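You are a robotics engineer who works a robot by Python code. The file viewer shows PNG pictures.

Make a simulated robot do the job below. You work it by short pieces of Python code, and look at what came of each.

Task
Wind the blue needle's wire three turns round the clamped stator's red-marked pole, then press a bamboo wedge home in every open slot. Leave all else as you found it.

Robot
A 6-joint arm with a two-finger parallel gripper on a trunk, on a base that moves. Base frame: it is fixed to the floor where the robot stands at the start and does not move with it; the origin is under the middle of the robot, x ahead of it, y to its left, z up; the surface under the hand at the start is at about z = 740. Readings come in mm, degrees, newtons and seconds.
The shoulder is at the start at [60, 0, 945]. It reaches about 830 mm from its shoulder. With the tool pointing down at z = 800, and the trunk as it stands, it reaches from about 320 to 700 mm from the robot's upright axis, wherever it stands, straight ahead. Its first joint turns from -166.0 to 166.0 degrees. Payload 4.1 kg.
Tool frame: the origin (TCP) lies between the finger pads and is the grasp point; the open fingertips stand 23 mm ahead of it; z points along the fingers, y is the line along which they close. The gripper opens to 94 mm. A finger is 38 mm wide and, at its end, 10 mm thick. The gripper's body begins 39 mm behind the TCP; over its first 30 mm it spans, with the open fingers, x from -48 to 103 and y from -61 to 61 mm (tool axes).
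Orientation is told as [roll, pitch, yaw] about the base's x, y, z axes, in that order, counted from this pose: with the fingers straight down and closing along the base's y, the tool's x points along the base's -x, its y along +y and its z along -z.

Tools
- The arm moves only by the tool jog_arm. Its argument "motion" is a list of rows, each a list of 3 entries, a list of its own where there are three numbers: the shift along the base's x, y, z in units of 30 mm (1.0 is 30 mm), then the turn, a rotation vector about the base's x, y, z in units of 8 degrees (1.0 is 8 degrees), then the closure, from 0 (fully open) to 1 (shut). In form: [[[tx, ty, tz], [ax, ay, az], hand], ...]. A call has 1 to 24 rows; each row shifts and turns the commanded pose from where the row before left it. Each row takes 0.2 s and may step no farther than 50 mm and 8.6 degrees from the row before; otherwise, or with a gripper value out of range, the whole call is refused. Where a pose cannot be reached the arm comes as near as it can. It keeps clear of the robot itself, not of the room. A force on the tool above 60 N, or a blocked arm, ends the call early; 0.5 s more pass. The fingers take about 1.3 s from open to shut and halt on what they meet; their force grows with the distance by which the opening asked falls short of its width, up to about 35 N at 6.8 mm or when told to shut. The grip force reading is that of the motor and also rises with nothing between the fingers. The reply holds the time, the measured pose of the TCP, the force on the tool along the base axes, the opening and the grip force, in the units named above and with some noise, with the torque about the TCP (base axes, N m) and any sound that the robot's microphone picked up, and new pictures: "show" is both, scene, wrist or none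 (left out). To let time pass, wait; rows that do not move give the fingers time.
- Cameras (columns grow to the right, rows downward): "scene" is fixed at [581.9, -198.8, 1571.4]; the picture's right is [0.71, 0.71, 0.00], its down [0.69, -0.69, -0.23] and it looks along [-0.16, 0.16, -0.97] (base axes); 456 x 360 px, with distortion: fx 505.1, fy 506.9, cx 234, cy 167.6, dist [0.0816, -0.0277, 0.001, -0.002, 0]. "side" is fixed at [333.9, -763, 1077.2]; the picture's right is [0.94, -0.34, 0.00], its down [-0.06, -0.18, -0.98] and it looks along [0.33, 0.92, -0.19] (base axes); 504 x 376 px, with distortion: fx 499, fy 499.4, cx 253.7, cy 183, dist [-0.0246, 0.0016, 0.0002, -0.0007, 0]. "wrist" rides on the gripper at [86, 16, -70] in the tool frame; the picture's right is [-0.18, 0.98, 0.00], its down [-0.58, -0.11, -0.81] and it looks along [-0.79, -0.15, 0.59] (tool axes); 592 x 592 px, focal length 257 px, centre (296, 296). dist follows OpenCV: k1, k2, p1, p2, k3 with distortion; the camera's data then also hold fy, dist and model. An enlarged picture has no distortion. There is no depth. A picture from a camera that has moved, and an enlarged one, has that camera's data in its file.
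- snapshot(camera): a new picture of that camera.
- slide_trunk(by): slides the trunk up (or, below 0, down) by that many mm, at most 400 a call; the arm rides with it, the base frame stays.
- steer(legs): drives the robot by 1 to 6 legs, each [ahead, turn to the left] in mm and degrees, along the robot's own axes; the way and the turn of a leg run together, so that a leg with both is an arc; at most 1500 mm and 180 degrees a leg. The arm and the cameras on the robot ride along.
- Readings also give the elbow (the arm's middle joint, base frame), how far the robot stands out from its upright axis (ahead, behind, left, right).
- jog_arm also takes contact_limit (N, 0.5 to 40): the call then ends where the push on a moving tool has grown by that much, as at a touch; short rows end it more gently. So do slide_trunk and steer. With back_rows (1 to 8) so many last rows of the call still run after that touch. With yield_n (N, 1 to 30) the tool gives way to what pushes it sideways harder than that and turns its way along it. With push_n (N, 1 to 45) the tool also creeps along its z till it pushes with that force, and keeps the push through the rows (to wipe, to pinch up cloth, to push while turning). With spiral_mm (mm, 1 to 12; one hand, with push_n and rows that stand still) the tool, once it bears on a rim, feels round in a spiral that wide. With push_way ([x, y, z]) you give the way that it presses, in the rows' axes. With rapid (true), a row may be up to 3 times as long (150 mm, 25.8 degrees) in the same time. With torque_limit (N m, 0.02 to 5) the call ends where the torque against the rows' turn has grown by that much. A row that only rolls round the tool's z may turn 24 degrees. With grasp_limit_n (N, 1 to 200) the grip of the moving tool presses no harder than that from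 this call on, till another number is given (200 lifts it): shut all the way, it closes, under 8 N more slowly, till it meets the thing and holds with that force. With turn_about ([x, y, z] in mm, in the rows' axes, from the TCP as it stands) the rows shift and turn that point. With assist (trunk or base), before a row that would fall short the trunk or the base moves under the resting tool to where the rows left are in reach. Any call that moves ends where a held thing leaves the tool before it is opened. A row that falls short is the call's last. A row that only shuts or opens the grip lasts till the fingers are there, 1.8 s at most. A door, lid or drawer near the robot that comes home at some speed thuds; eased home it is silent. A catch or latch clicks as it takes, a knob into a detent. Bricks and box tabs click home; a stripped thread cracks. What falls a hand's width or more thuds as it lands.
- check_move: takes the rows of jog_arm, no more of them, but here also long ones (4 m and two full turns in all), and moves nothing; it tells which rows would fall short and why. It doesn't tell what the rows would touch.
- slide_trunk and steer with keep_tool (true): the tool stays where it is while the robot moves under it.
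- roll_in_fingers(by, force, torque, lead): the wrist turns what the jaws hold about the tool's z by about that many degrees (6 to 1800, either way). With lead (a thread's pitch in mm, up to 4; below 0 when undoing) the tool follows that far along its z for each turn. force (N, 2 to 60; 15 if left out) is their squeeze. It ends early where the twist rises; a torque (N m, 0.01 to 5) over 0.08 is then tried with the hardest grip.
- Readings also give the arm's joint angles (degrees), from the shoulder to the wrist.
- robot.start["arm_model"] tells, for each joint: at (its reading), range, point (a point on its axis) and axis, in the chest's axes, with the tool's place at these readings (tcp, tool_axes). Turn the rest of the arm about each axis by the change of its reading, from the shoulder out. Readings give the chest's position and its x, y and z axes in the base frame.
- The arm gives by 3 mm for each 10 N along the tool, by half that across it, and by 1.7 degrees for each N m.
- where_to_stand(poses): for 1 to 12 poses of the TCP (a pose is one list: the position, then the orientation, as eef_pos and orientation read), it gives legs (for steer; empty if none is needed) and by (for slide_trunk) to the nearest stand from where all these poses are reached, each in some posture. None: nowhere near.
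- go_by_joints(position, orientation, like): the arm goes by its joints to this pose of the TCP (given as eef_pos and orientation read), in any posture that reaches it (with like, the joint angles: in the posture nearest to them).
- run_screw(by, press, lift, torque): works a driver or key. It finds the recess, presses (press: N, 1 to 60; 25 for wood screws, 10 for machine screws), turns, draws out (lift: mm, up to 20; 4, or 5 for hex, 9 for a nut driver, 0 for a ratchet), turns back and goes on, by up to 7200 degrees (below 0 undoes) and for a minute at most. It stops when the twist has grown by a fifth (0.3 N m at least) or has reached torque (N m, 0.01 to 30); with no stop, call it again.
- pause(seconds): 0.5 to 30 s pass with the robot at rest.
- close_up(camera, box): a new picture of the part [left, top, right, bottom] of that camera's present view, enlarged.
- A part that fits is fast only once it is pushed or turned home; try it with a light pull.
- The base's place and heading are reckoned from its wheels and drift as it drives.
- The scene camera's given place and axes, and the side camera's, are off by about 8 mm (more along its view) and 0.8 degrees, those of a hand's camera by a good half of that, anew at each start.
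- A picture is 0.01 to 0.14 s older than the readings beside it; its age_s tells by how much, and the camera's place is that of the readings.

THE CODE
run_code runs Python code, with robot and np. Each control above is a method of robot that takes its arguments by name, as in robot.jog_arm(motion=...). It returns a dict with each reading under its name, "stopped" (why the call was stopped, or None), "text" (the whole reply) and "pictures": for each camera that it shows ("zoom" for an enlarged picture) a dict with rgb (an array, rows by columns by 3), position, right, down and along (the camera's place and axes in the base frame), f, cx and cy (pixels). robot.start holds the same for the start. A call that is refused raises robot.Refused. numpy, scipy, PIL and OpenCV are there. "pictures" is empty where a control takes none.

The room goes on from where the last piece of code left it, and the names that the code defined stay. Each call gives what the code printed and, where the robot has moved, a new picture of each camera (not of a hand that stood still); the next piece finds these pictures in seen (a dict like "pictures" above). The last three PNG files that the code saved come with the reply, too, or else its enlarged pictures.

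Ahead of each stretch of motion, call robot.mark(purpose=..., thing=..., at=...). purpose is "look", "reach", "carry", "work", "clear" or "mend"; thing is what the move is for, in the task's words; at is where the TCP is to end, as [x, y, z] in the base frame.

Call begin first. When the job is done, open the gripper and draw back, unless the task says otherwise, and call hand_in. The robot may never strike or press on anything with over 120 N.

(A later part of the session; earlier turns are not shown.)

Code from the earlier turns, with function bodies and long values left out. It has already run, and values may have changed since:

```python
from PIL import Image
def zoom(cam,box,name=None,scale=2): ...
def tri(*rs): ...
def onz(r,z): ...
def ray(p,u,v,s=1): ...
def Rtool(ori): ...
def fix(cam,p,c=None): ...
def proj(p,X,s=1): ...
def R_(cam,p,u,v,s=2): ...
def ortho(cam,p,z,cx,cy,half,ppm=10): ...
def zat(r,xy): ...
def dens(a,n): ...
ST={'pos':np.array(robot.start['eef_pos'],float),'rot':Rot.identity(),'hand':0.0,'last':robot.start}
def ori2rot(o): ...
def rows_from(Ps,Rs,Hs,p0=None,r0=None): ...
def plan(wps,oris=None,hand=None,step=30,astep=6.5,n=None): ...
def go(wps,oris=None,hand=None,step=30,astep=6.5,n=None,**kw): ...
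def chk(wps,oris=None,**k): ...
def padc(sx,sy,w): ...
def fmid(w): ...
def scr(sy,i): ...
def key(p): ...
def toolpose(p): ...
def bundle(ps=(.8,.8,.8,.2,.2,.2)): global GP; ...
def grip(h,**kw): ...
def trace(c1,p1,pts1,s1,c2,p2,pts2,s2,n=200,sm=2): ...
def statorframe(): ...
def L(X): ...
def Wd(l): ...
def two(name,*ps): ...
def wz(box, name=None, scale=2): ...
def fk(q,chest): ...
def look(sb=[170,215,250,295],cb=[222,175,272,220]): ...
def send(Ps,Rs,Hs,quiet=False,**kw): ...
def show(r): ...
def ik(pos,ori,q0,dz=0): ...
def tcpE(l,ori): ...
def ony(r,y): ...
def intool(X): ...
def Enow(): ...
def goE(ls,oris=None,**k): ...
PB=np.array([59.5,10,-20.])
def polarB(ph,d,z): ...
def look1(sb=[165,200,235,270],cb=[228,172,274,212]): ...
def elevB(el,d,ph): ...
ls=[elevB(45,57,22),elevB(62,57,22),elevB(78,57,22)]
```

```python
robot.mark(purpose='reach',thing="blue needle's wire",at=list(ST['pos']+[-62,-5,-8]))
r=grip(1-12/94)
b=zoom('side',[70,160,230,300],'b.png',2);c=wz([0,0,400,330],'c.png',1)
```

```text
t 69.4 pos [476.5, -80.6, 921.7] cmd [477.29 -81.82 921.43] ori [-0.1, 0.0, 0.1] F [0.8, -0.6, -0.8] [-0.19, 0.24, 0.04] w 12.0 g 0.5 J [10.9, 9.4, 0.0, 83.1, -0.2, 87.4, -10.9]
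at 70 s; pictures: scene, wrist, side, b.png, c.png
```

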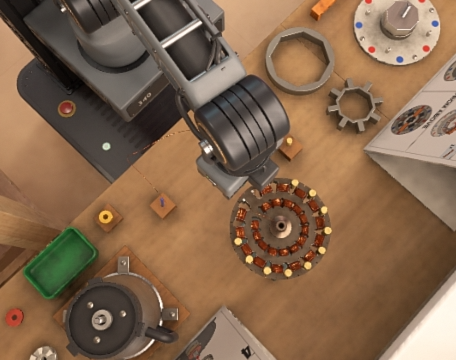

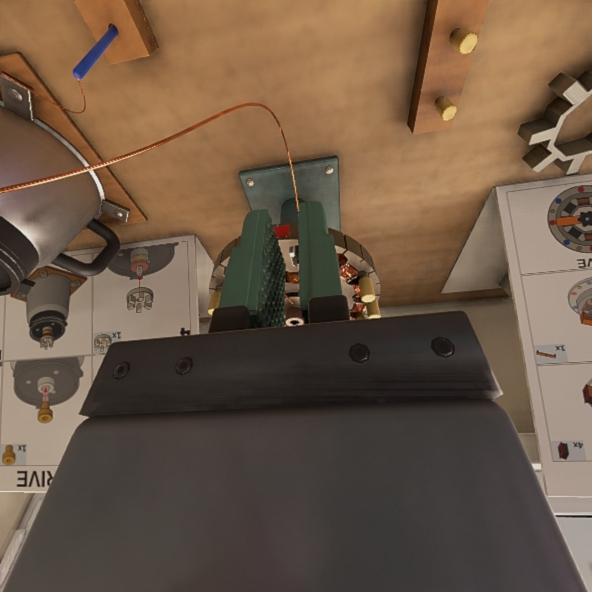

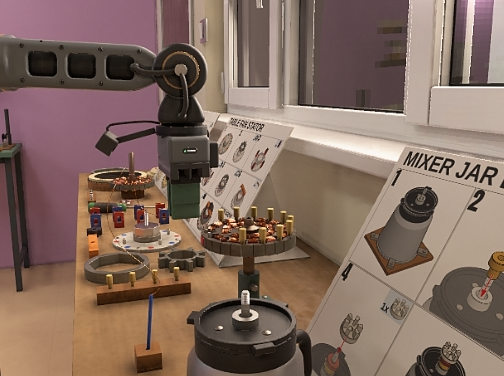

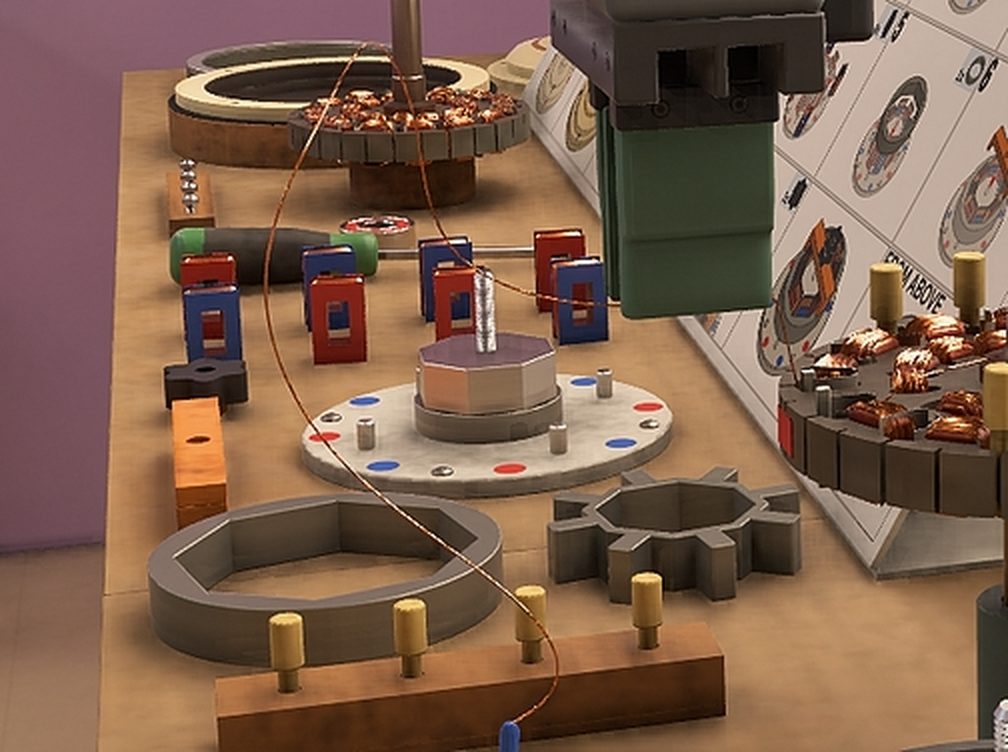

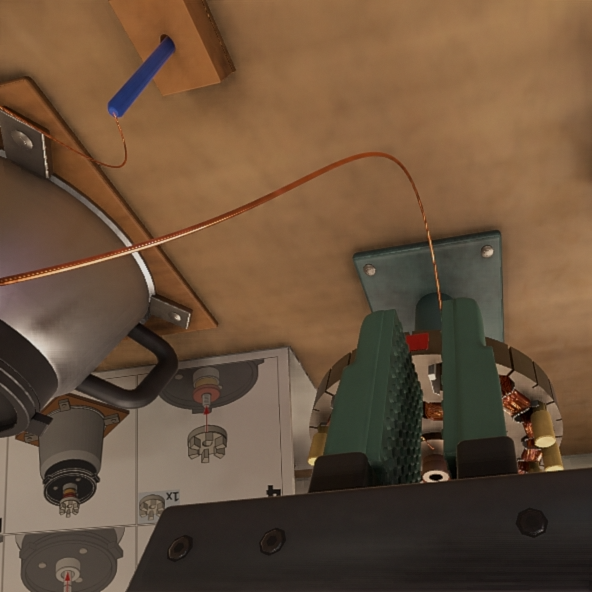

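```python
W4=trace('wrist',c,[(441,309),(436,272),(428,230),(417,195),(404,168),(388,156),(365,155),(330,166),(280,191),(220,219),(150,243),(80,263),(0,281)],1,
 'side',b,[(620,302),(585,302),(545,298),(505,285),(470,262),(445,232),(430,200),(422,160),(416,120),(408,88),(395,60),(378,46)],2)
s=np.r_[0,np.cumsum(np.linalg.norm(np.diff(W4,axis=0),axis=1))]
print(np.c_[s,np.array([intool(x) for x in W4]),L(W4)][::12])
```

```text
[[  0.    17.57   6.05  22.35 109.02  19.8   25.51]
 [  5.86  23.4    6.42  21.96 114.86  20.07  25.91]
 [ 12.16  29.65   6.8   21.27 121.11  20.34  26.59]
 [ 18.43  35.77   7.06  19.97 127.24  20.49  27.89]
 [ 24.78  41.75   7.11  17.85 133.22  20.43  30.01]
 [ 31.17  47.37   6.99  14.83 138.84  20.21  33.03]
 [ 37.57  52.5    6.91  11.   143.96  20.04  36.86]
 [ 44.    56.9    6.7    6.33 148.36  19.76  41.53]
 [ 50.54  60.51   6.16   0.91 151.96  19.14  46.95]
 [ 57.08  63.25   5.58  -4.98 154.69  18.52  52.84]
 [ 62.98  64.63   1.51  -8.36 156.    14.42  56.22]
 [ 69.    65.79  -0.82 -13.42 157.11  12.08  61.28]
 [ 75.71  66.75  -3.29 -19.57 158.03   9.59  67.44]
 [ 81.18  67.4   -5.63 -24.48 158.63   7.24  72.34]
 [ 85.8   67.98  -7.83 -28.49 159.17   5.03  76.35]
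 [ 89.73  68.54  -9.99 -31.73 159.7    2.86  79.59]
 [ 93.18  69.11 -12.1  -34.38 160.23   0.74  82.25]
 [ 96.27  69.64 -14.2  -36.59 160.72  -1.37  84.45]
 [ 99.14  70.2  -16.05 -38.7  161.25  -3.23  86.56]
 [101.76  70.72 -17.87 -40.51 161.74  -5.06  88.37]
 [104.2   71.22 -19.68 -42.06 162.21  -6.87  89.92]
 [106.45  71.63 -21.53 -43.18 162.58  -8.73  91.04]]
at 70 s; pictures: none, as the robot has not moved
```

```python
ET=np.array([-19.,0,12])
r=goE([[95,19,29],[114,20,27.5],[129.5,19.5,29]],[3,10,20],step=12)
b0=zoom('side',[100,165,220,285])
r=grip(1.0)
b=zoom('side',[100,165,220,285]);two('b.png',b0,b);c=wz([0,0,400,330],'c.png',1)
```

```text
t 71.6 pos [425.4, -76.0, 920.3] cmd [425.49 -75.71 920.35] ori [0.0, 19.7, 0.1] F [0.7, 0.1, 0.0]  w 12.0 g 0.0 J [10.1, 10.6, 0.0, 83.5, -3.5, 105.2, -10.5] 
E [129.5  19.5  29. ]
t 72.7 pos [425.5, -76.0, 920.1] cmd [425.49 -75.71 920.35] ori [0.0, 19.7, 0.1] F [-0.3, 0.0, -0.3] [-0.09, 0.34, -0.18] w 0.1 g 26.8 J [10.1, 10.6, 0.0, 83.5, -3.5, 105.2, -10.5]
at 73 s; pictures: scene, wrist, side, b.png, c.png
```

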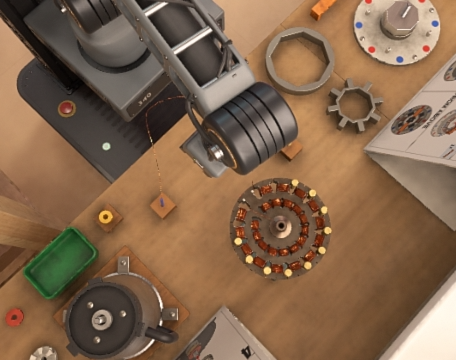

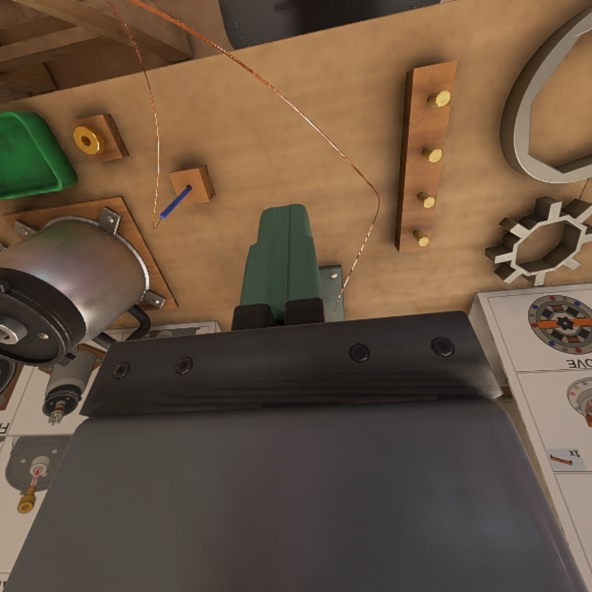

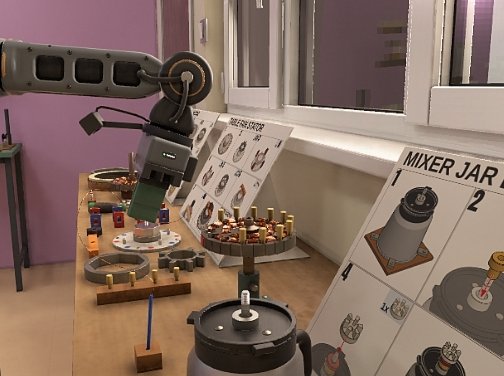

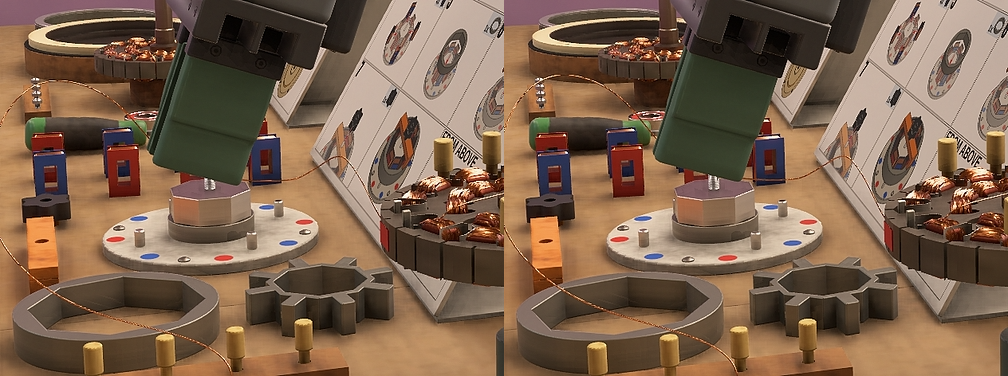

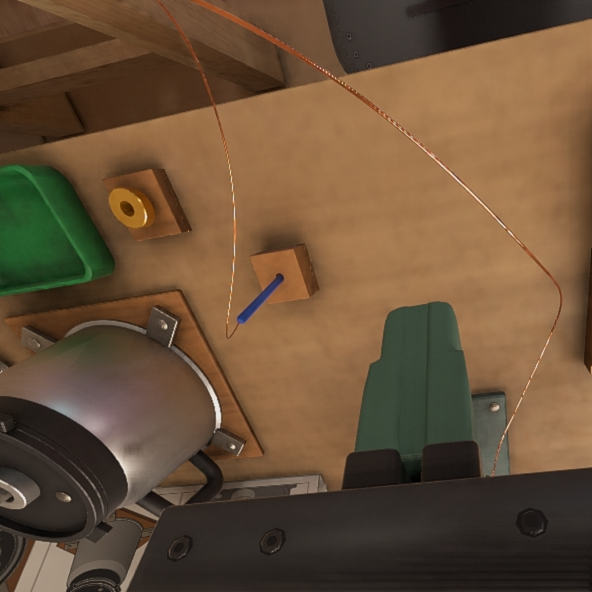

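```python
b=zoom('side',[115,180,215,260],'b.png',2);c=wz([200,40,440,330],'c.png',1);a=zoom('scene',[225,160,285,215],'a.png')
```

```text
at 73 s; pictures: b.png, c.png, a.png
```

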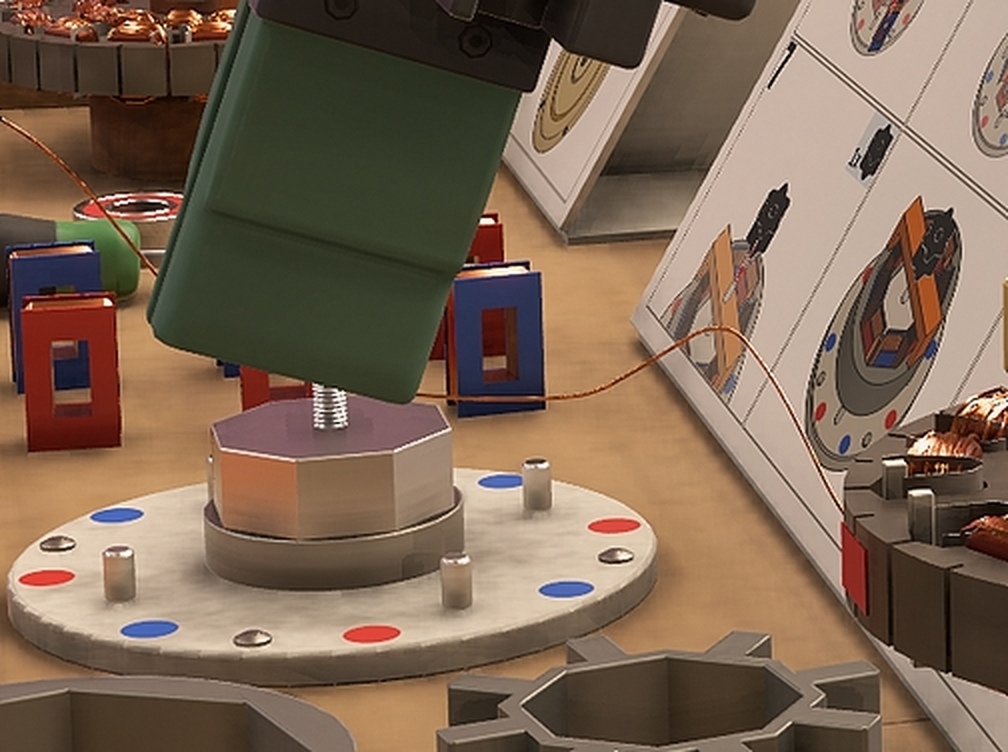

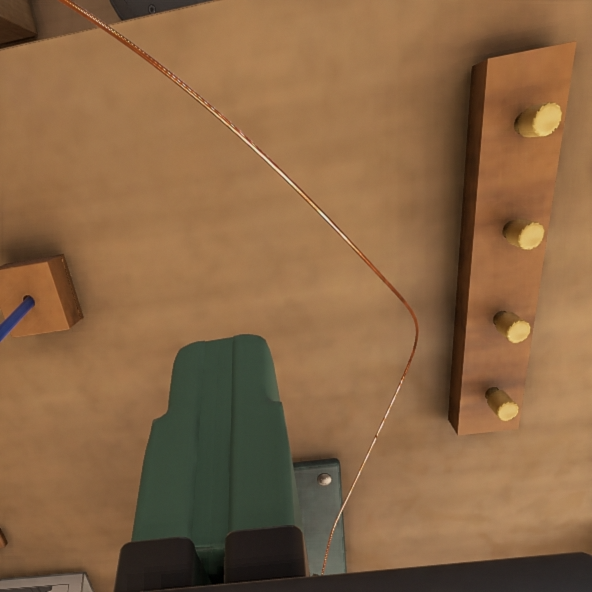

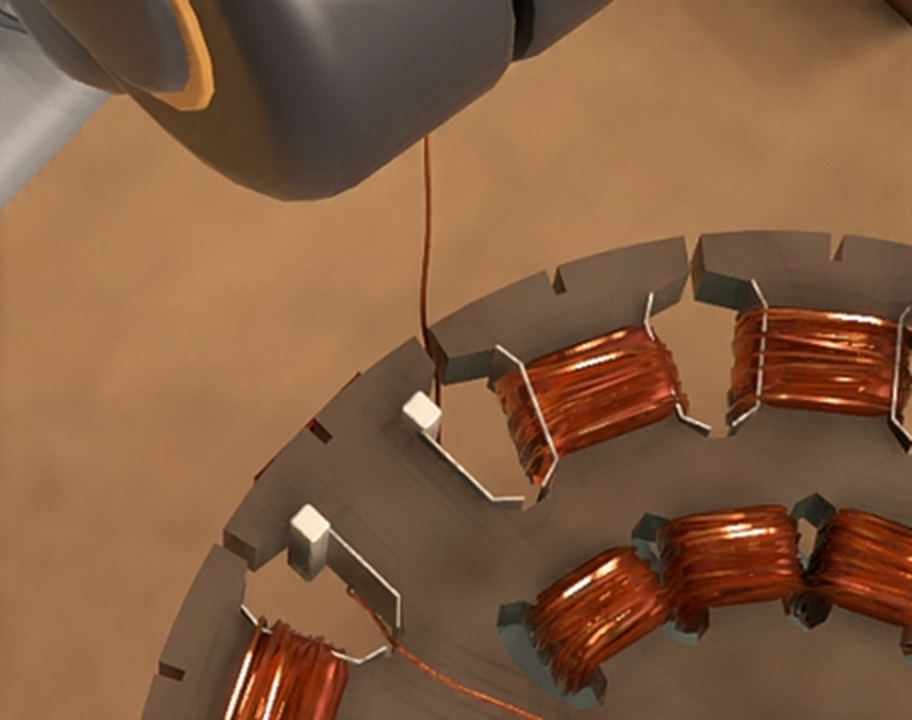

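```python
def match(c1,p1,pts1,s1,c2,p2,poly,s2):
    B=[R_(c2,p2,*p,s2) for p in dens(np.array(poly,float),600)];db=np.array([x[1] for x in B]);out=[]
    for uv in pts1:
        o,d=R_(c1,p1,*uv,s1);n=np.cross(d,db);D=n@(o-B[0][0])/np.linalg.norm(n,axis=1)
        js=np.where(np.sign(D[1:])!=np.sign(D[:-1]))[0]
        out.append([(j,tri((o,d),B[j])[0]) for j in js] or [(-1,tri((o,d),B[np.abs(D).argmin()])[0])])
    return out
pts=[(335,525),(350,493),(375,440),(400,385),(415,345),(415,318),(398,295),(360,255),(300,192),(240,135)]
m=match('wrist',c,pts,1,'side',b,[(840,505),(800,420),(760,355),(725,328),(690,337),(640,368),(590,392),(540,399),(480,398),(420,395),(330,380),(230,335),(157,275),(110,225),(60,163),(0,117)],2)
for p,x in zip(pts,m): print(p,[(j,L(X)) for j,X in x])
```

```text
(335, 525) [(np.int64(216), array([103.5 ,  40.44,  11.39]))]
(350, 493) [(np.int64(256), array([113.68,  45.45,  10.38]))]
(375, 440) [(np.int64(322), array([130.43,  52.74,  11.11]))]
(400, 385) [(np.int64(390), array([147.21,  58.24,  16.32]))]
(415, 345) [(np.int64(449), array([159.76,  59.52,  26.11]))]
(415, 318) [(np.int64(494), array([168.1 ,  57.36,  35.89]))]
(398, 295) [(np.int64(539), array([175.37,  52.19,  47.09]))]
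(360, 255) [(np.int64(587), array([184.06,  44.89,  58.11]))]
(300, 192) [(-1, array([190.1 ,  36.97,  61.31]))]
(240, 135) [(-1, array([193.79,  30.06,  63.09]))]
at 73 s; pictures: none, as the robot has not moved
```

```python
ET=np.array([-19.,0,10])
robot.mark(purpose='mend',thing="blue needle's wire",at=list(tcpE([135,55,11],[0,18,-9])))
r=goE([[129,26,42],[132,52,40],[135,55,24],[135,55,11]],[[0,20,-2],[0,18,-9],[0,18,-9],[0,18,-9]],hand=1-24/94,step=12)
b=zoom('side',[115,180,215,260],'b.png',1);c=wz([200,120,400,330],'c.png',1)
```

```text
t 75.1 pos [420.4, -38.2, 899.9] cmd [419.58 -37.77 899.95] ori [-0.2, 18.0, -9.0] F [-0.2, -0.5, -0.6]  w 24.0 g 0.1 J [6.3, 7.6, 0.0, 90.5, 0.8, 99.8, 2.7] 
E [135.  55.  11.]
at 75 s; pictures: scene, wrist, side, b.png, c.png
```

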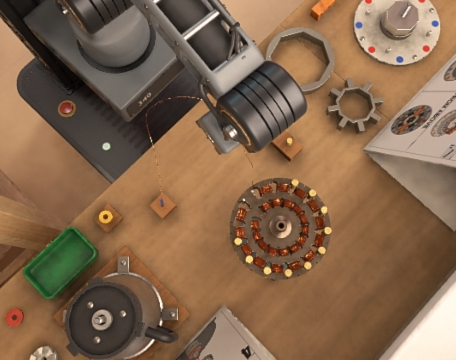

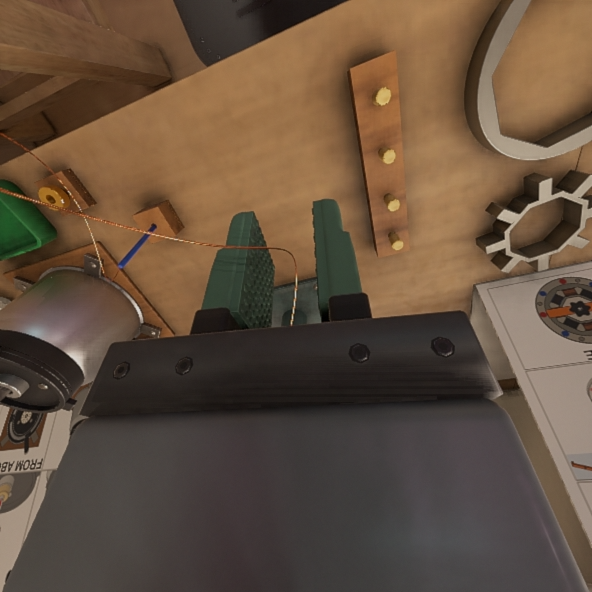

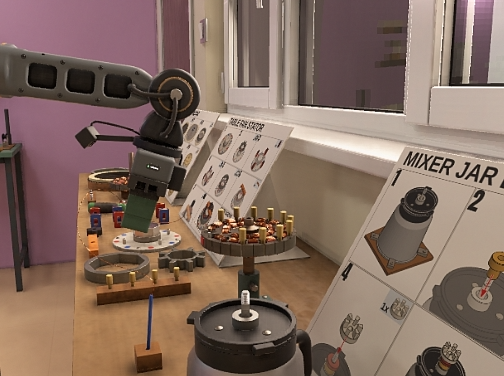

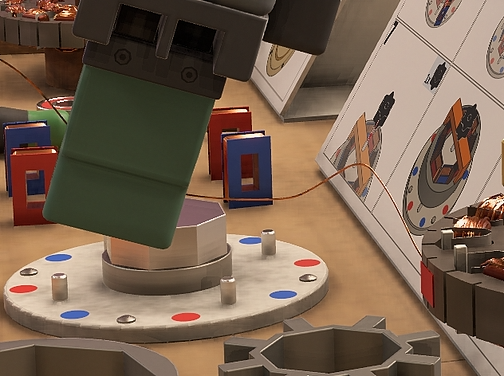

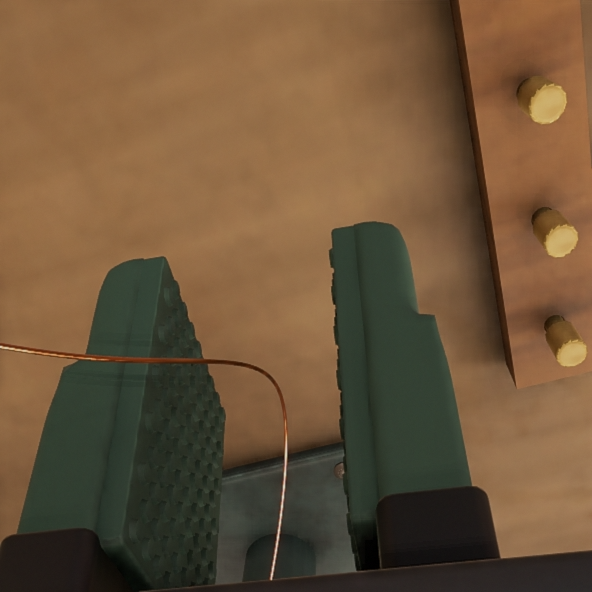

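```python
r=grip(1.0)
robot.mark(purpose='work',thing="blue needle's wire",at=list(tcpE([52,7,90],[0,5,0])))
ls=[elevB(36,98,24),elevB(58,102,22),elevB(78,104,20),[53,8,85]]
r=goE(ls,[[0,15,-6],[0,10,-2],[0,6,0],[0,5,0]],step=10,astep=3,contact_limit=4)
if not r['stopped']: r=goE([[52,6,102]],step=2,contact_limit=4)
a,b=look1(sb=[165,160,255,250])
```

```text
t 76.1 pos [420.4, -38.2, 899.9] cmd [419.58 -37.77 899.95] ori [-0.2, 18.0, -9.0] F [-0.2, 0.1, 0.4] [0.06, 0.04, 0.18] w 0.1 g 28.0 J [6.3, 7.6, 0.0, 90.6, 0.8, 99.8, 2.7] 
t 82.0 pos [496.6, -88.4, 969.4] cmd [497.47 -88.57 970.19] ori [0.0, 4.9, 0.1] F [-0.7, 0.1, 0.7]  w 0.1 g 27.7 J [11.0, 18.3, 0.0, 63.1, -1.0, 103.3, -11.3] 
E [53.  8. 85.]
t 84.3 pos [499.3, -89.0, 986.1] cmd [498.43 -90.58 987.19] ori [-0.1, 4.9, 0.1] F [-0.4, -0.7, -2.5]  w 0.1 g 27.2 J [11.2, 19.9, 0.0, 58.1, -1.1, 106.9, -11.5] 
E [ 52.   6. 102.]
at 84 s; pictures: scene, wrist, side, a.png
```

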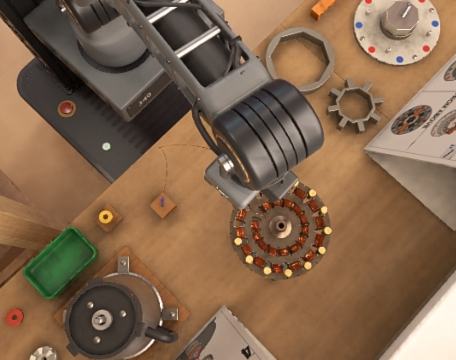

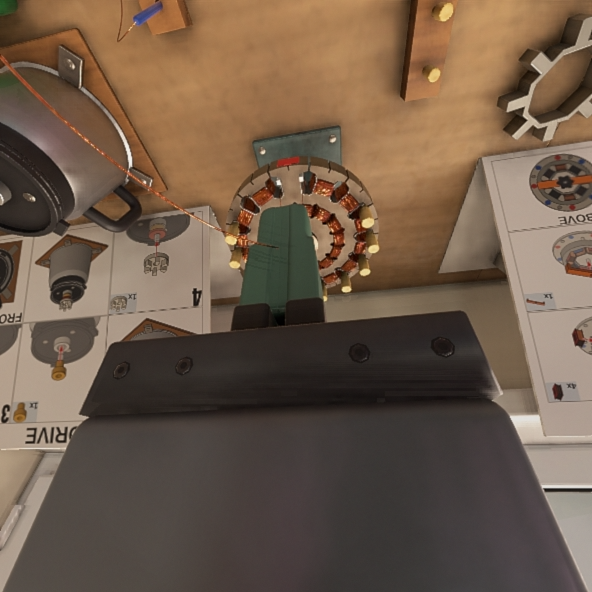

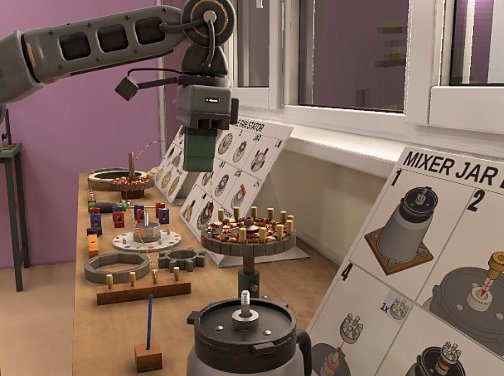

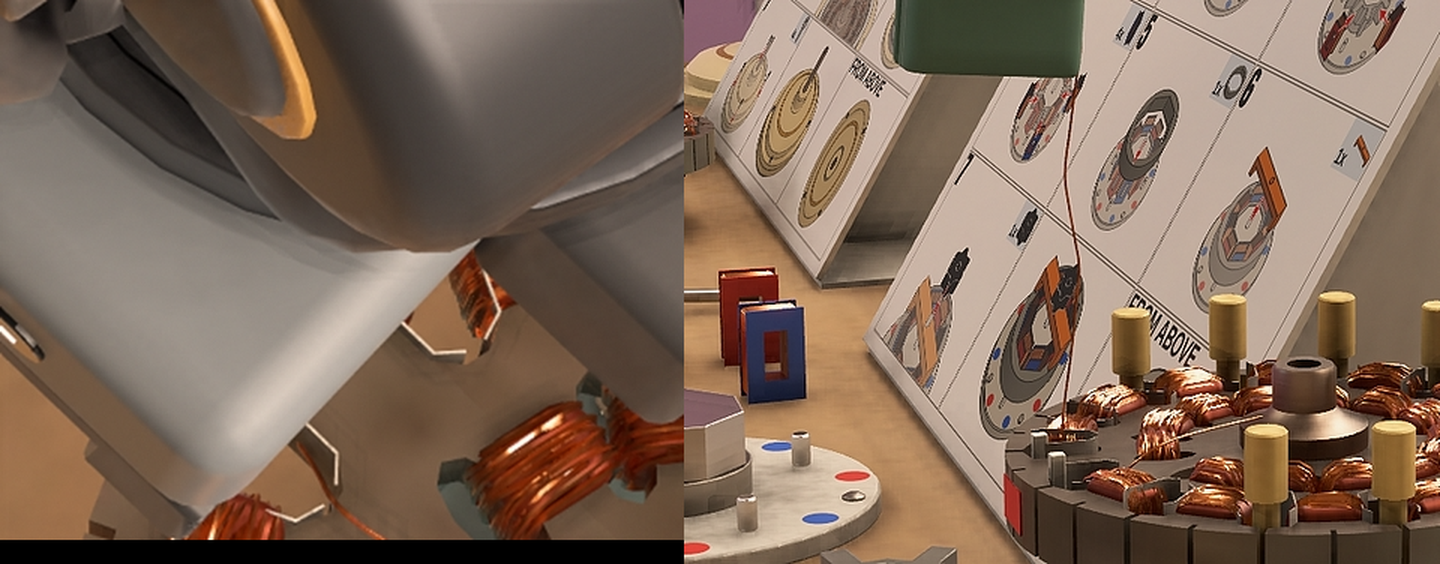

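```python
c=wz([255,145,335,225],'c.png',1);b=zoom('side',[170,145,230,205],'b.png',1);b2=zoom('side',[110,120,230,370],'a.png',2)
```

```text
at 84 s; pictures: c.png, b.png, a.png
```

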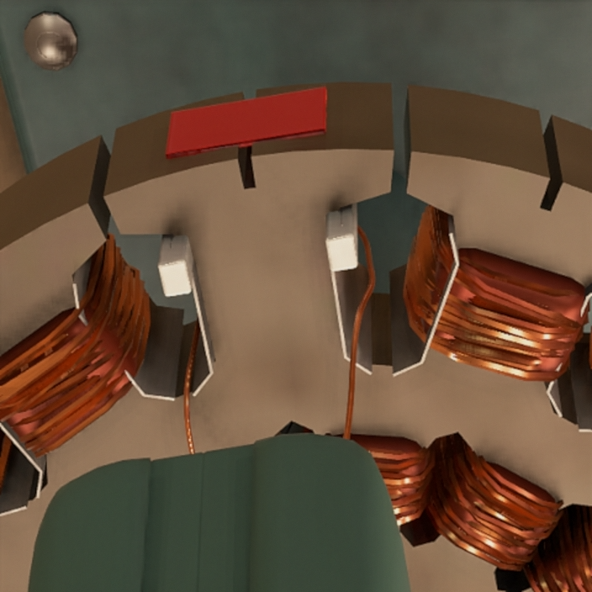

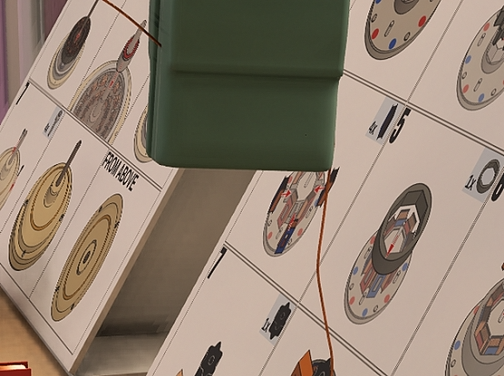

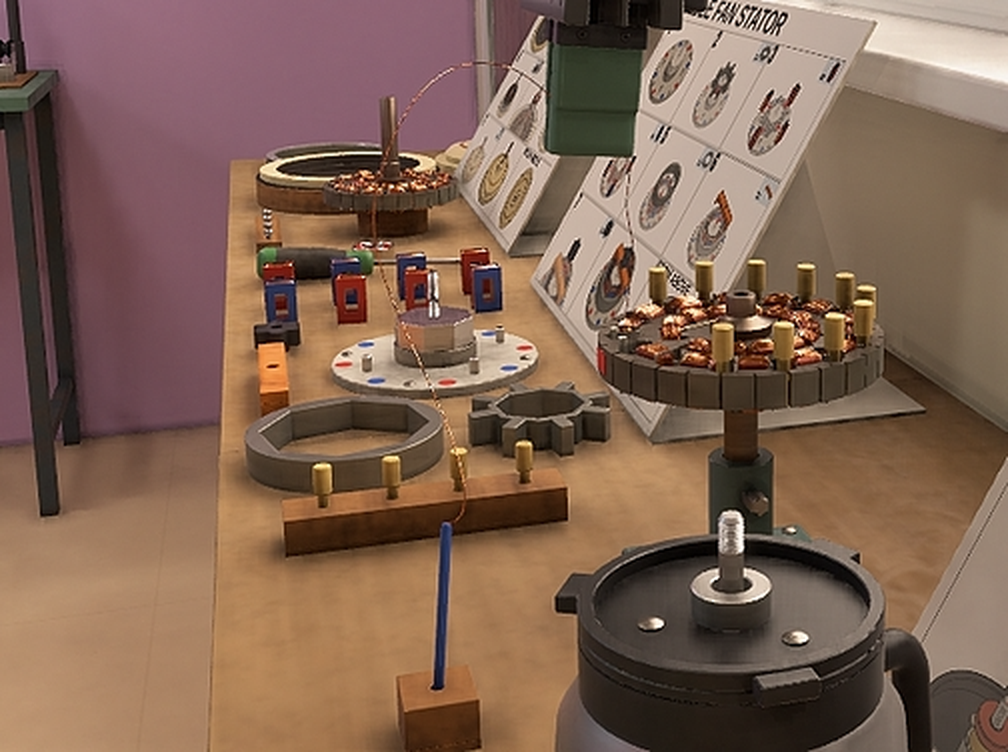

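```python
ET=np.array([-18.,0,22]);print(Enow())
TB=np.array([56,7,0.]);Rr=Enow()[2]-0.5
ls=[[53,TB[1]-Rr*np.sin(np.radians(t)),TB[2]+Rr*np.cos(np.radians(t))] for t in (22,45,67,88)]
robot.mark(purpose='work',thing="blue needle's wire",at=list(tcpE(ls[-1],[0,0,0])))
r=goE(ls,[4,2,0,0],step=10,contact_limit=4)
if not r['stopped']: r=goE([Enow()+[0,-12,-2]],step=2,contact_limit=3.5)
a=zoom('scene',[222,178,282,232],'a.png');b=zoom('side',[170,205,250,285],'b.png');
```

```text
[54.04  5.96 90.13]
t 90.2 pos [495.6, -177.8, 898.1] cmd [ 495.91 -179.13  898.7 ] ori [-0.1, 0.0, 0.3] F [0.4, 0.2, 0.1]  w 0.1 g 28.1 J [22.3, 18.3, 0.0, 75.3, 0.0, 86.4, -22.5] 
E [ 53.   -82.58   3.13]
t 92.4 pos [496.0, -189.4, 896.2] cmd [ 495.7  -191.13  896.7 ] ori [-0.1, 0.0, 0.4] F [0.4, 2.5, 0.1]  w 0.1 g 27.6 J [23.6, 19.3, 0.0, 74.2, 0.0, 86.5, -23.8] 
E [ 53.   -94.58   1.13]
at 92 s; pictures: scene, wrist, side, a.png, b.png
```

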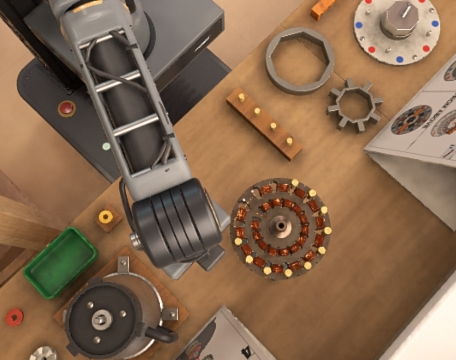

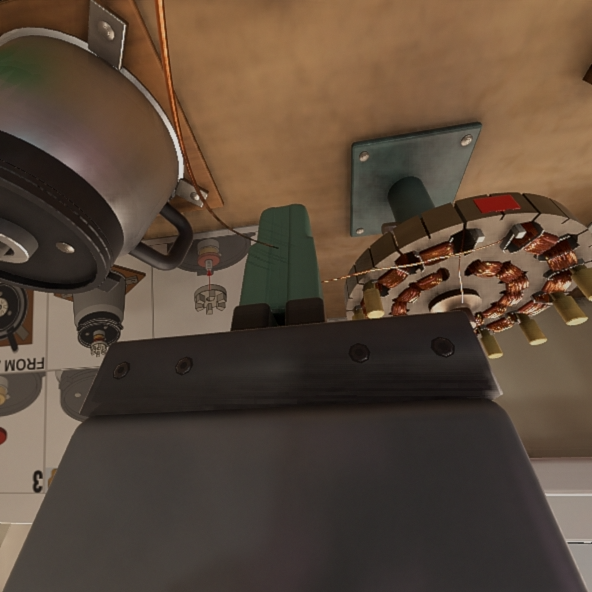

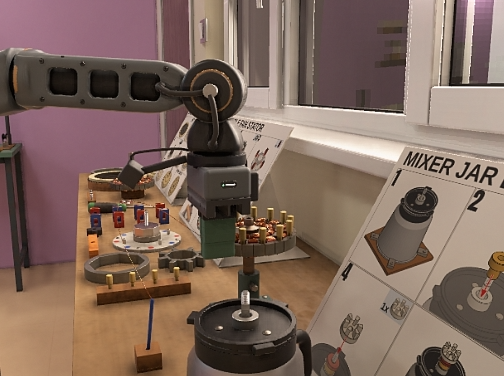

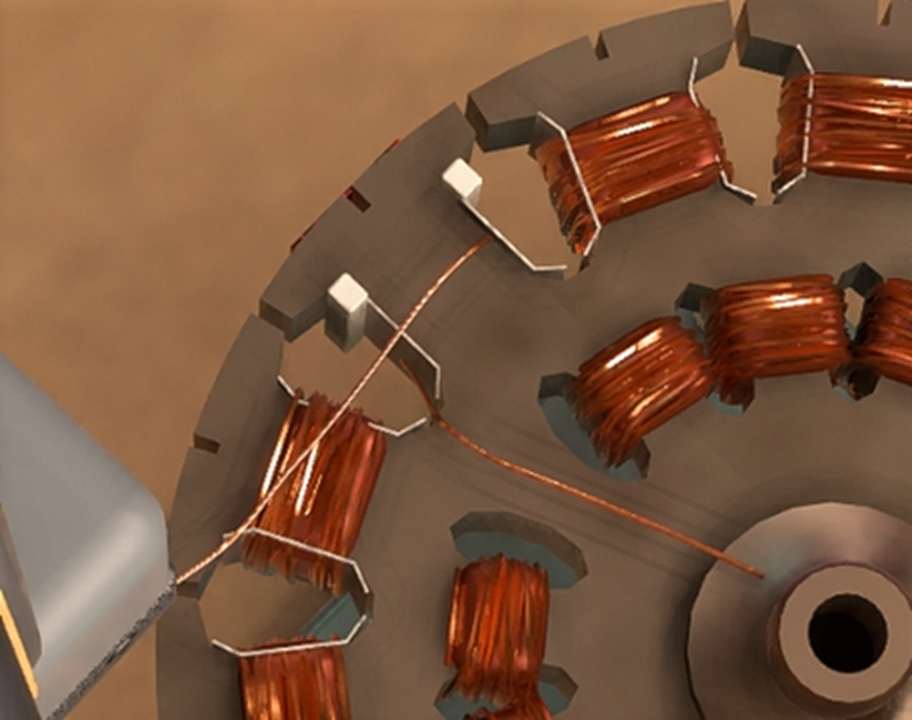

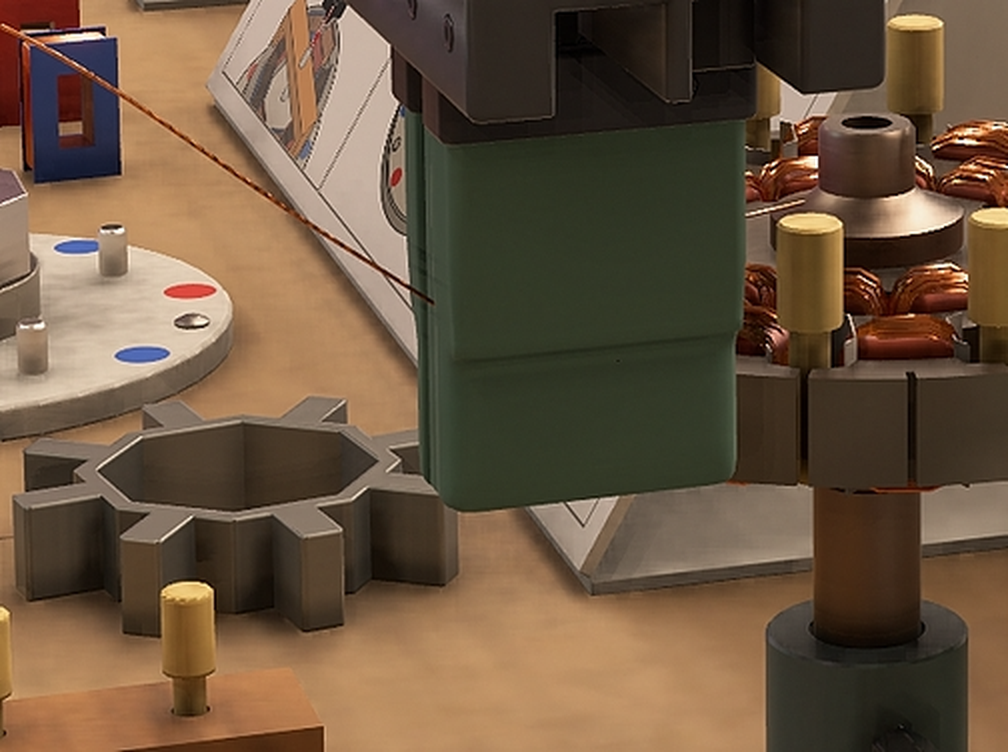

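```python
c=wz([400,180,560,310],'c.png',1);b=zoom('side',[60,140,260,376],'b.png',2);a=zoom('scene',[60,130,260,300],'a.png',1)
```

```text
at 92 s; pictures: c.png, b.png, a.png
```

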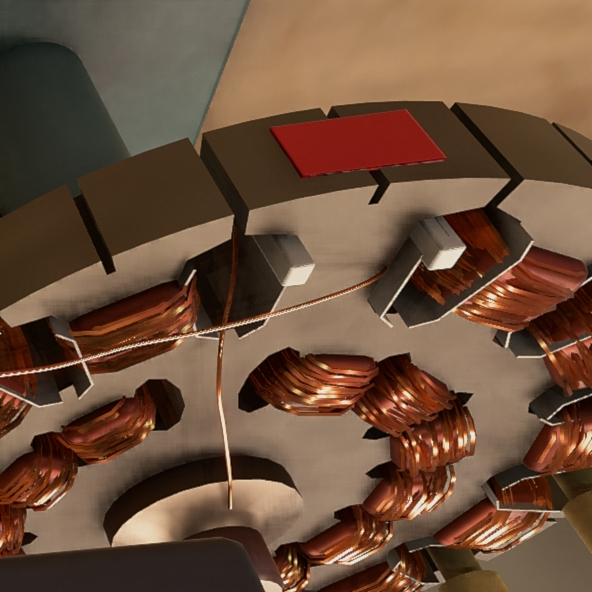

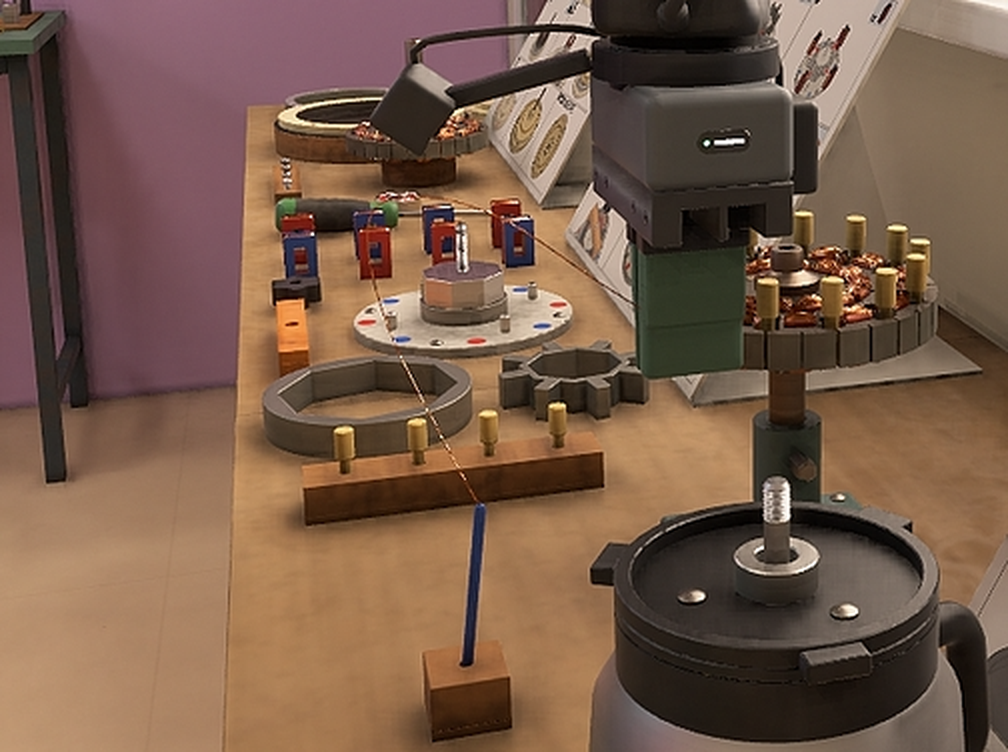

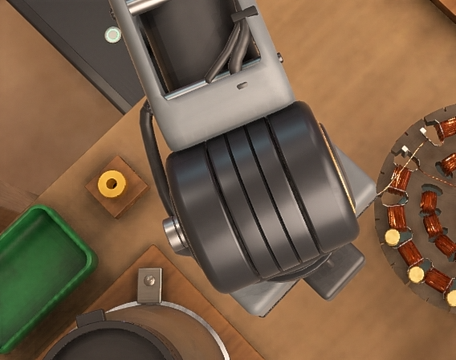

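```python
PA=np.array([59.5,-10,3.])
def polA(az,el,d): return list(PA+d*np.array([np.cos(np.radians(el))*np.cos(np.radians(az)),np.cos(np.radians(el))*np.sin(np.radians(az)),np.sin(np.radians(el))]))
ls=[[64,-91,-12],polA(-72,-17,82),polA(-52,-20,81),polA(-35,-22,80.5)]
robot.mark(purpose='work',thing="blue needle's wire",at=list(tcpE(ls[-1],[0,-8,-5])))
r=goE(ls,[[0,0,0],[0,0,0],[0,-3,-2],[0,-8,-5]],step=8,astep=3,contact_limit=4)
a=zoom('scene',[222,180,272,220],'a.png');b=zoom('side',[160,210,240,290],'b.png',1);c=wz([200,150,420,330],'c.png',1)
```

```text
t 96.7 pos [427.1, -145.2, 865.4] cmd [ 426.   -146.34  865.7 ] ori [0.0, -8.1, -5.0] F [0.2, 0.8, -0.2]  w 0.1 g 27.3 J [22.8, -0.2, 0.0, 104.3, 2.6, 68.3, -18.5] 
E [120.64 -52.81 -27.16]
at 97 s; pictures: scene, wrist, side, a.png, b.png, c.png
```

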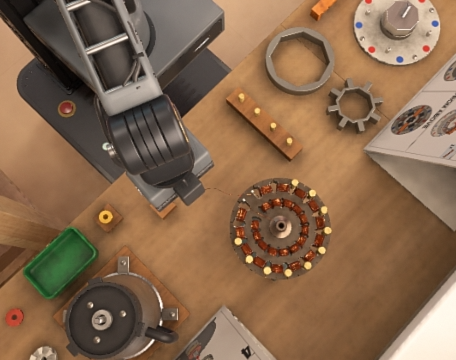

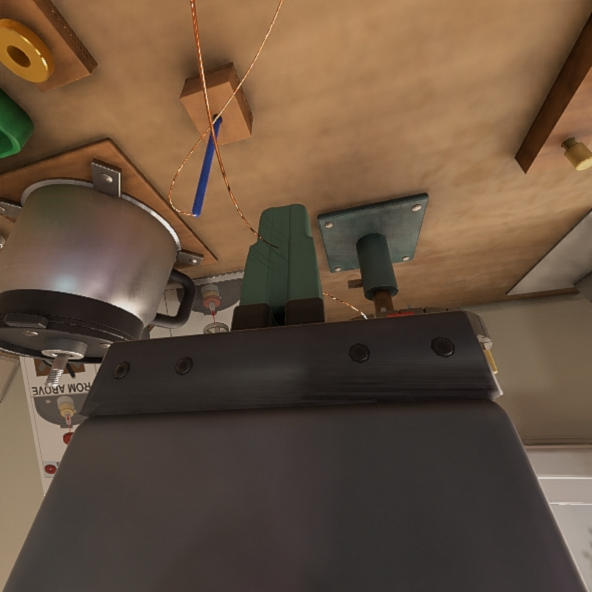

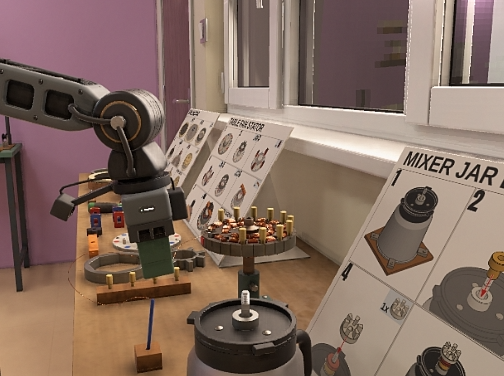

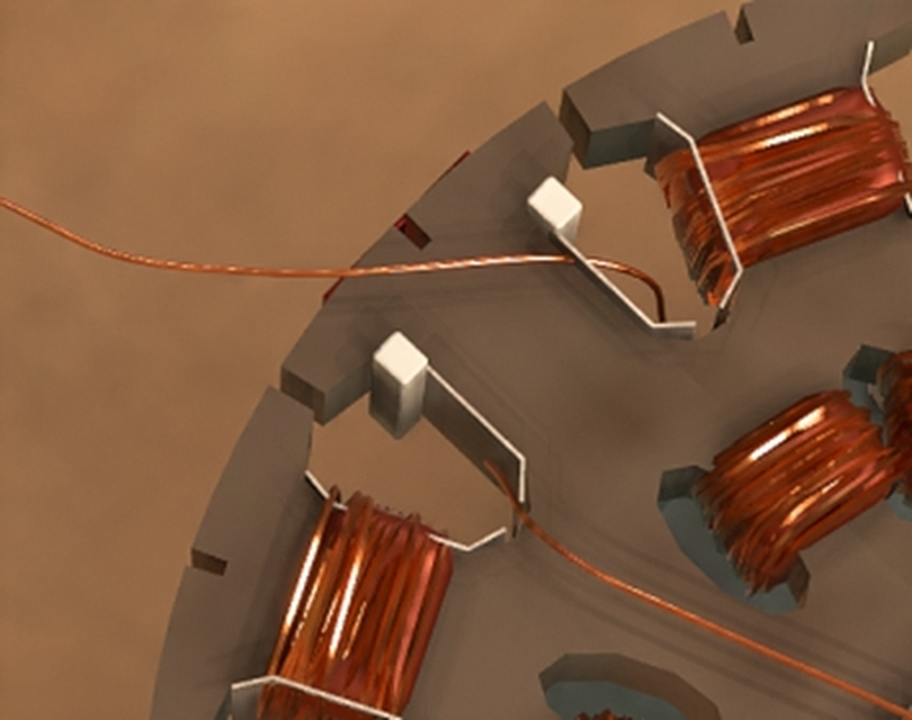

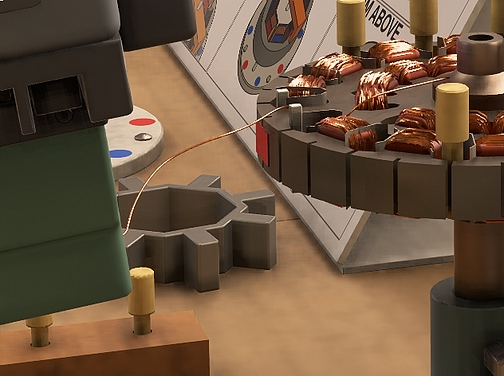

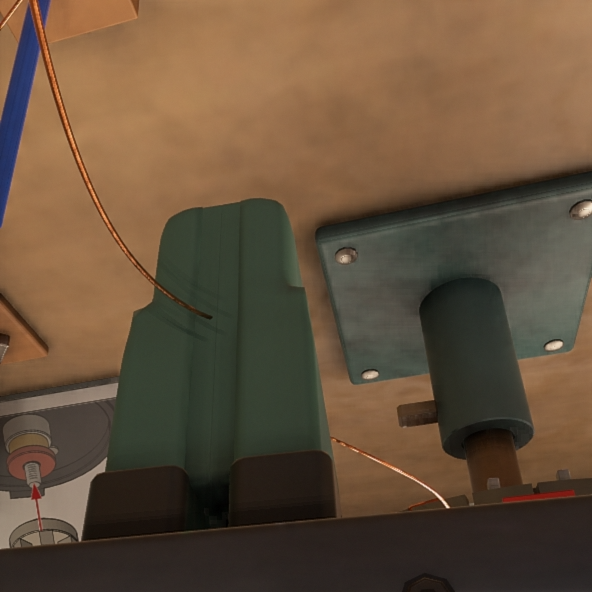

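```python
def sph(c,az,el,d): return list(np.array(c)+d*np.array([np.cos(np.radians(el))*np.cos(np.radians(az)),np.cos(np.radians(el))*np.sin(np.radians(az)),np.sin(np.radians(el))]))
TB=np.array([55,7,3.])
robot.mark(purpose='mend',thing="blue needle's wire",at=list(tcpE(polA(-80,-20,85),[0,0,0])))
ls=[sph(TB,-46,8,96),sph(TB,-68,22,98),sph(TB,-90,14,100),sph(TB,-93,-2,101.5),polA(-90,-17,85.3),polA(-76,-24,85.3)]
r=goE(ls,[[0,-4,-2],0,0,0,0,0],step=10,astep=3,contact_limit=6)
a=zoom('scene',[222,180,272,220]);c=wz([380,190,560,330]);two('a.png',a,c)
print(robot.pause(seconds=0.5)['mean force'])
```

```text
t 105.4 pos [471.0, -180.6, 862.7] cmd [ 470.51 -181.71  863.88] ori [-0.1, 0.0, 0.1] F [0.0, -0.3, 0.6]  w 0.1 g 27.8 J [23.8, 14.0, 0.0, 87.2, 0.0, 78.7, -23.9] 
E [ 78.35 -85.61 -31.69]
[-0.06, 0.33, 0.6]
at 106 s; pictures: scene, wrist, side, a.png
```

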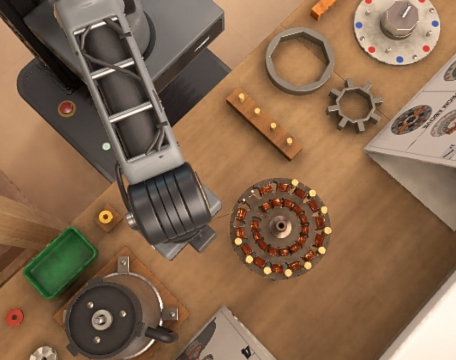

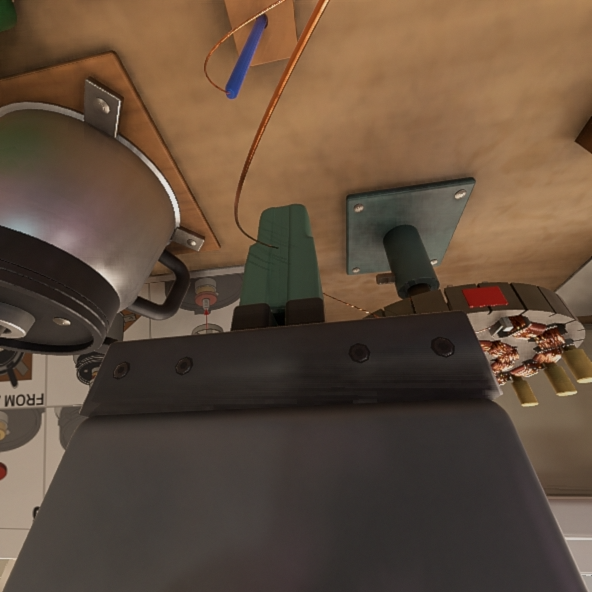

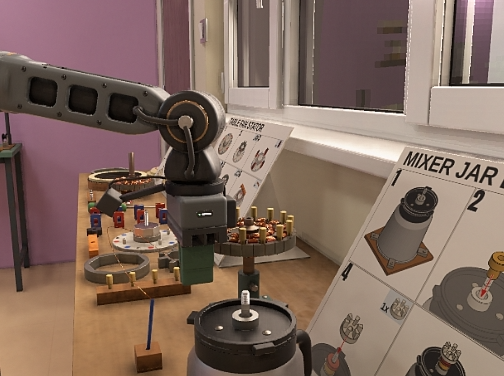

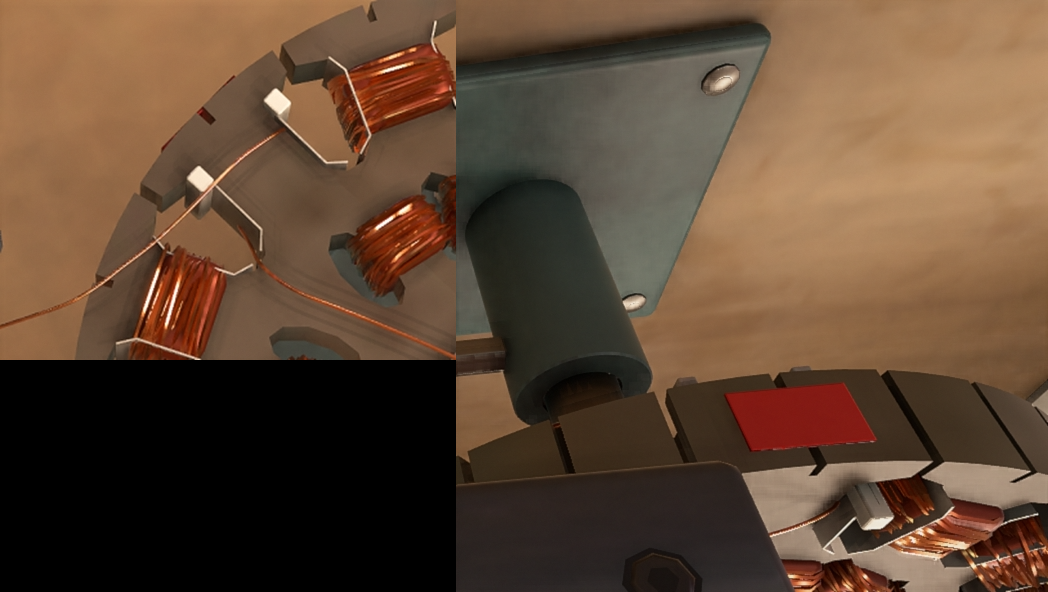

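```python
robot.mark(purpose='work',thing="blue needle's wire",at=list(tcpE(polA(-35,-30,88),[0,-8,-5])))
r=goE([polA(-76,-26,92)],step=1.5,contact_limit=3)
print(np.linalg.norm(Enow()-PA),robot.pause(seconds=0.5)['mean force'])
a=zoom('scene',[228,186,262,214],'a.png')
```

```text
t 107.7 pos [469.8, -183.8, 860.3] cmd [ 469.77 -184.47  860.5 ] ori [-0.1, 0.0, 0.1] F [0.3, 0.2, 1.7]  w 0.1 g 27.6 J [24.1, 14.2, 0.0, 87.3, 0.0, 78.4, -24.3] stopped in row 6: the force on the tool changed by as much as was asked; the commanded pos
E [ 79.04 -88.38 -35.08]
89.30715390143861 [0.08, 0.8, 0.04]
at 108 s; pictures: scene, wrist, side, a.png
```

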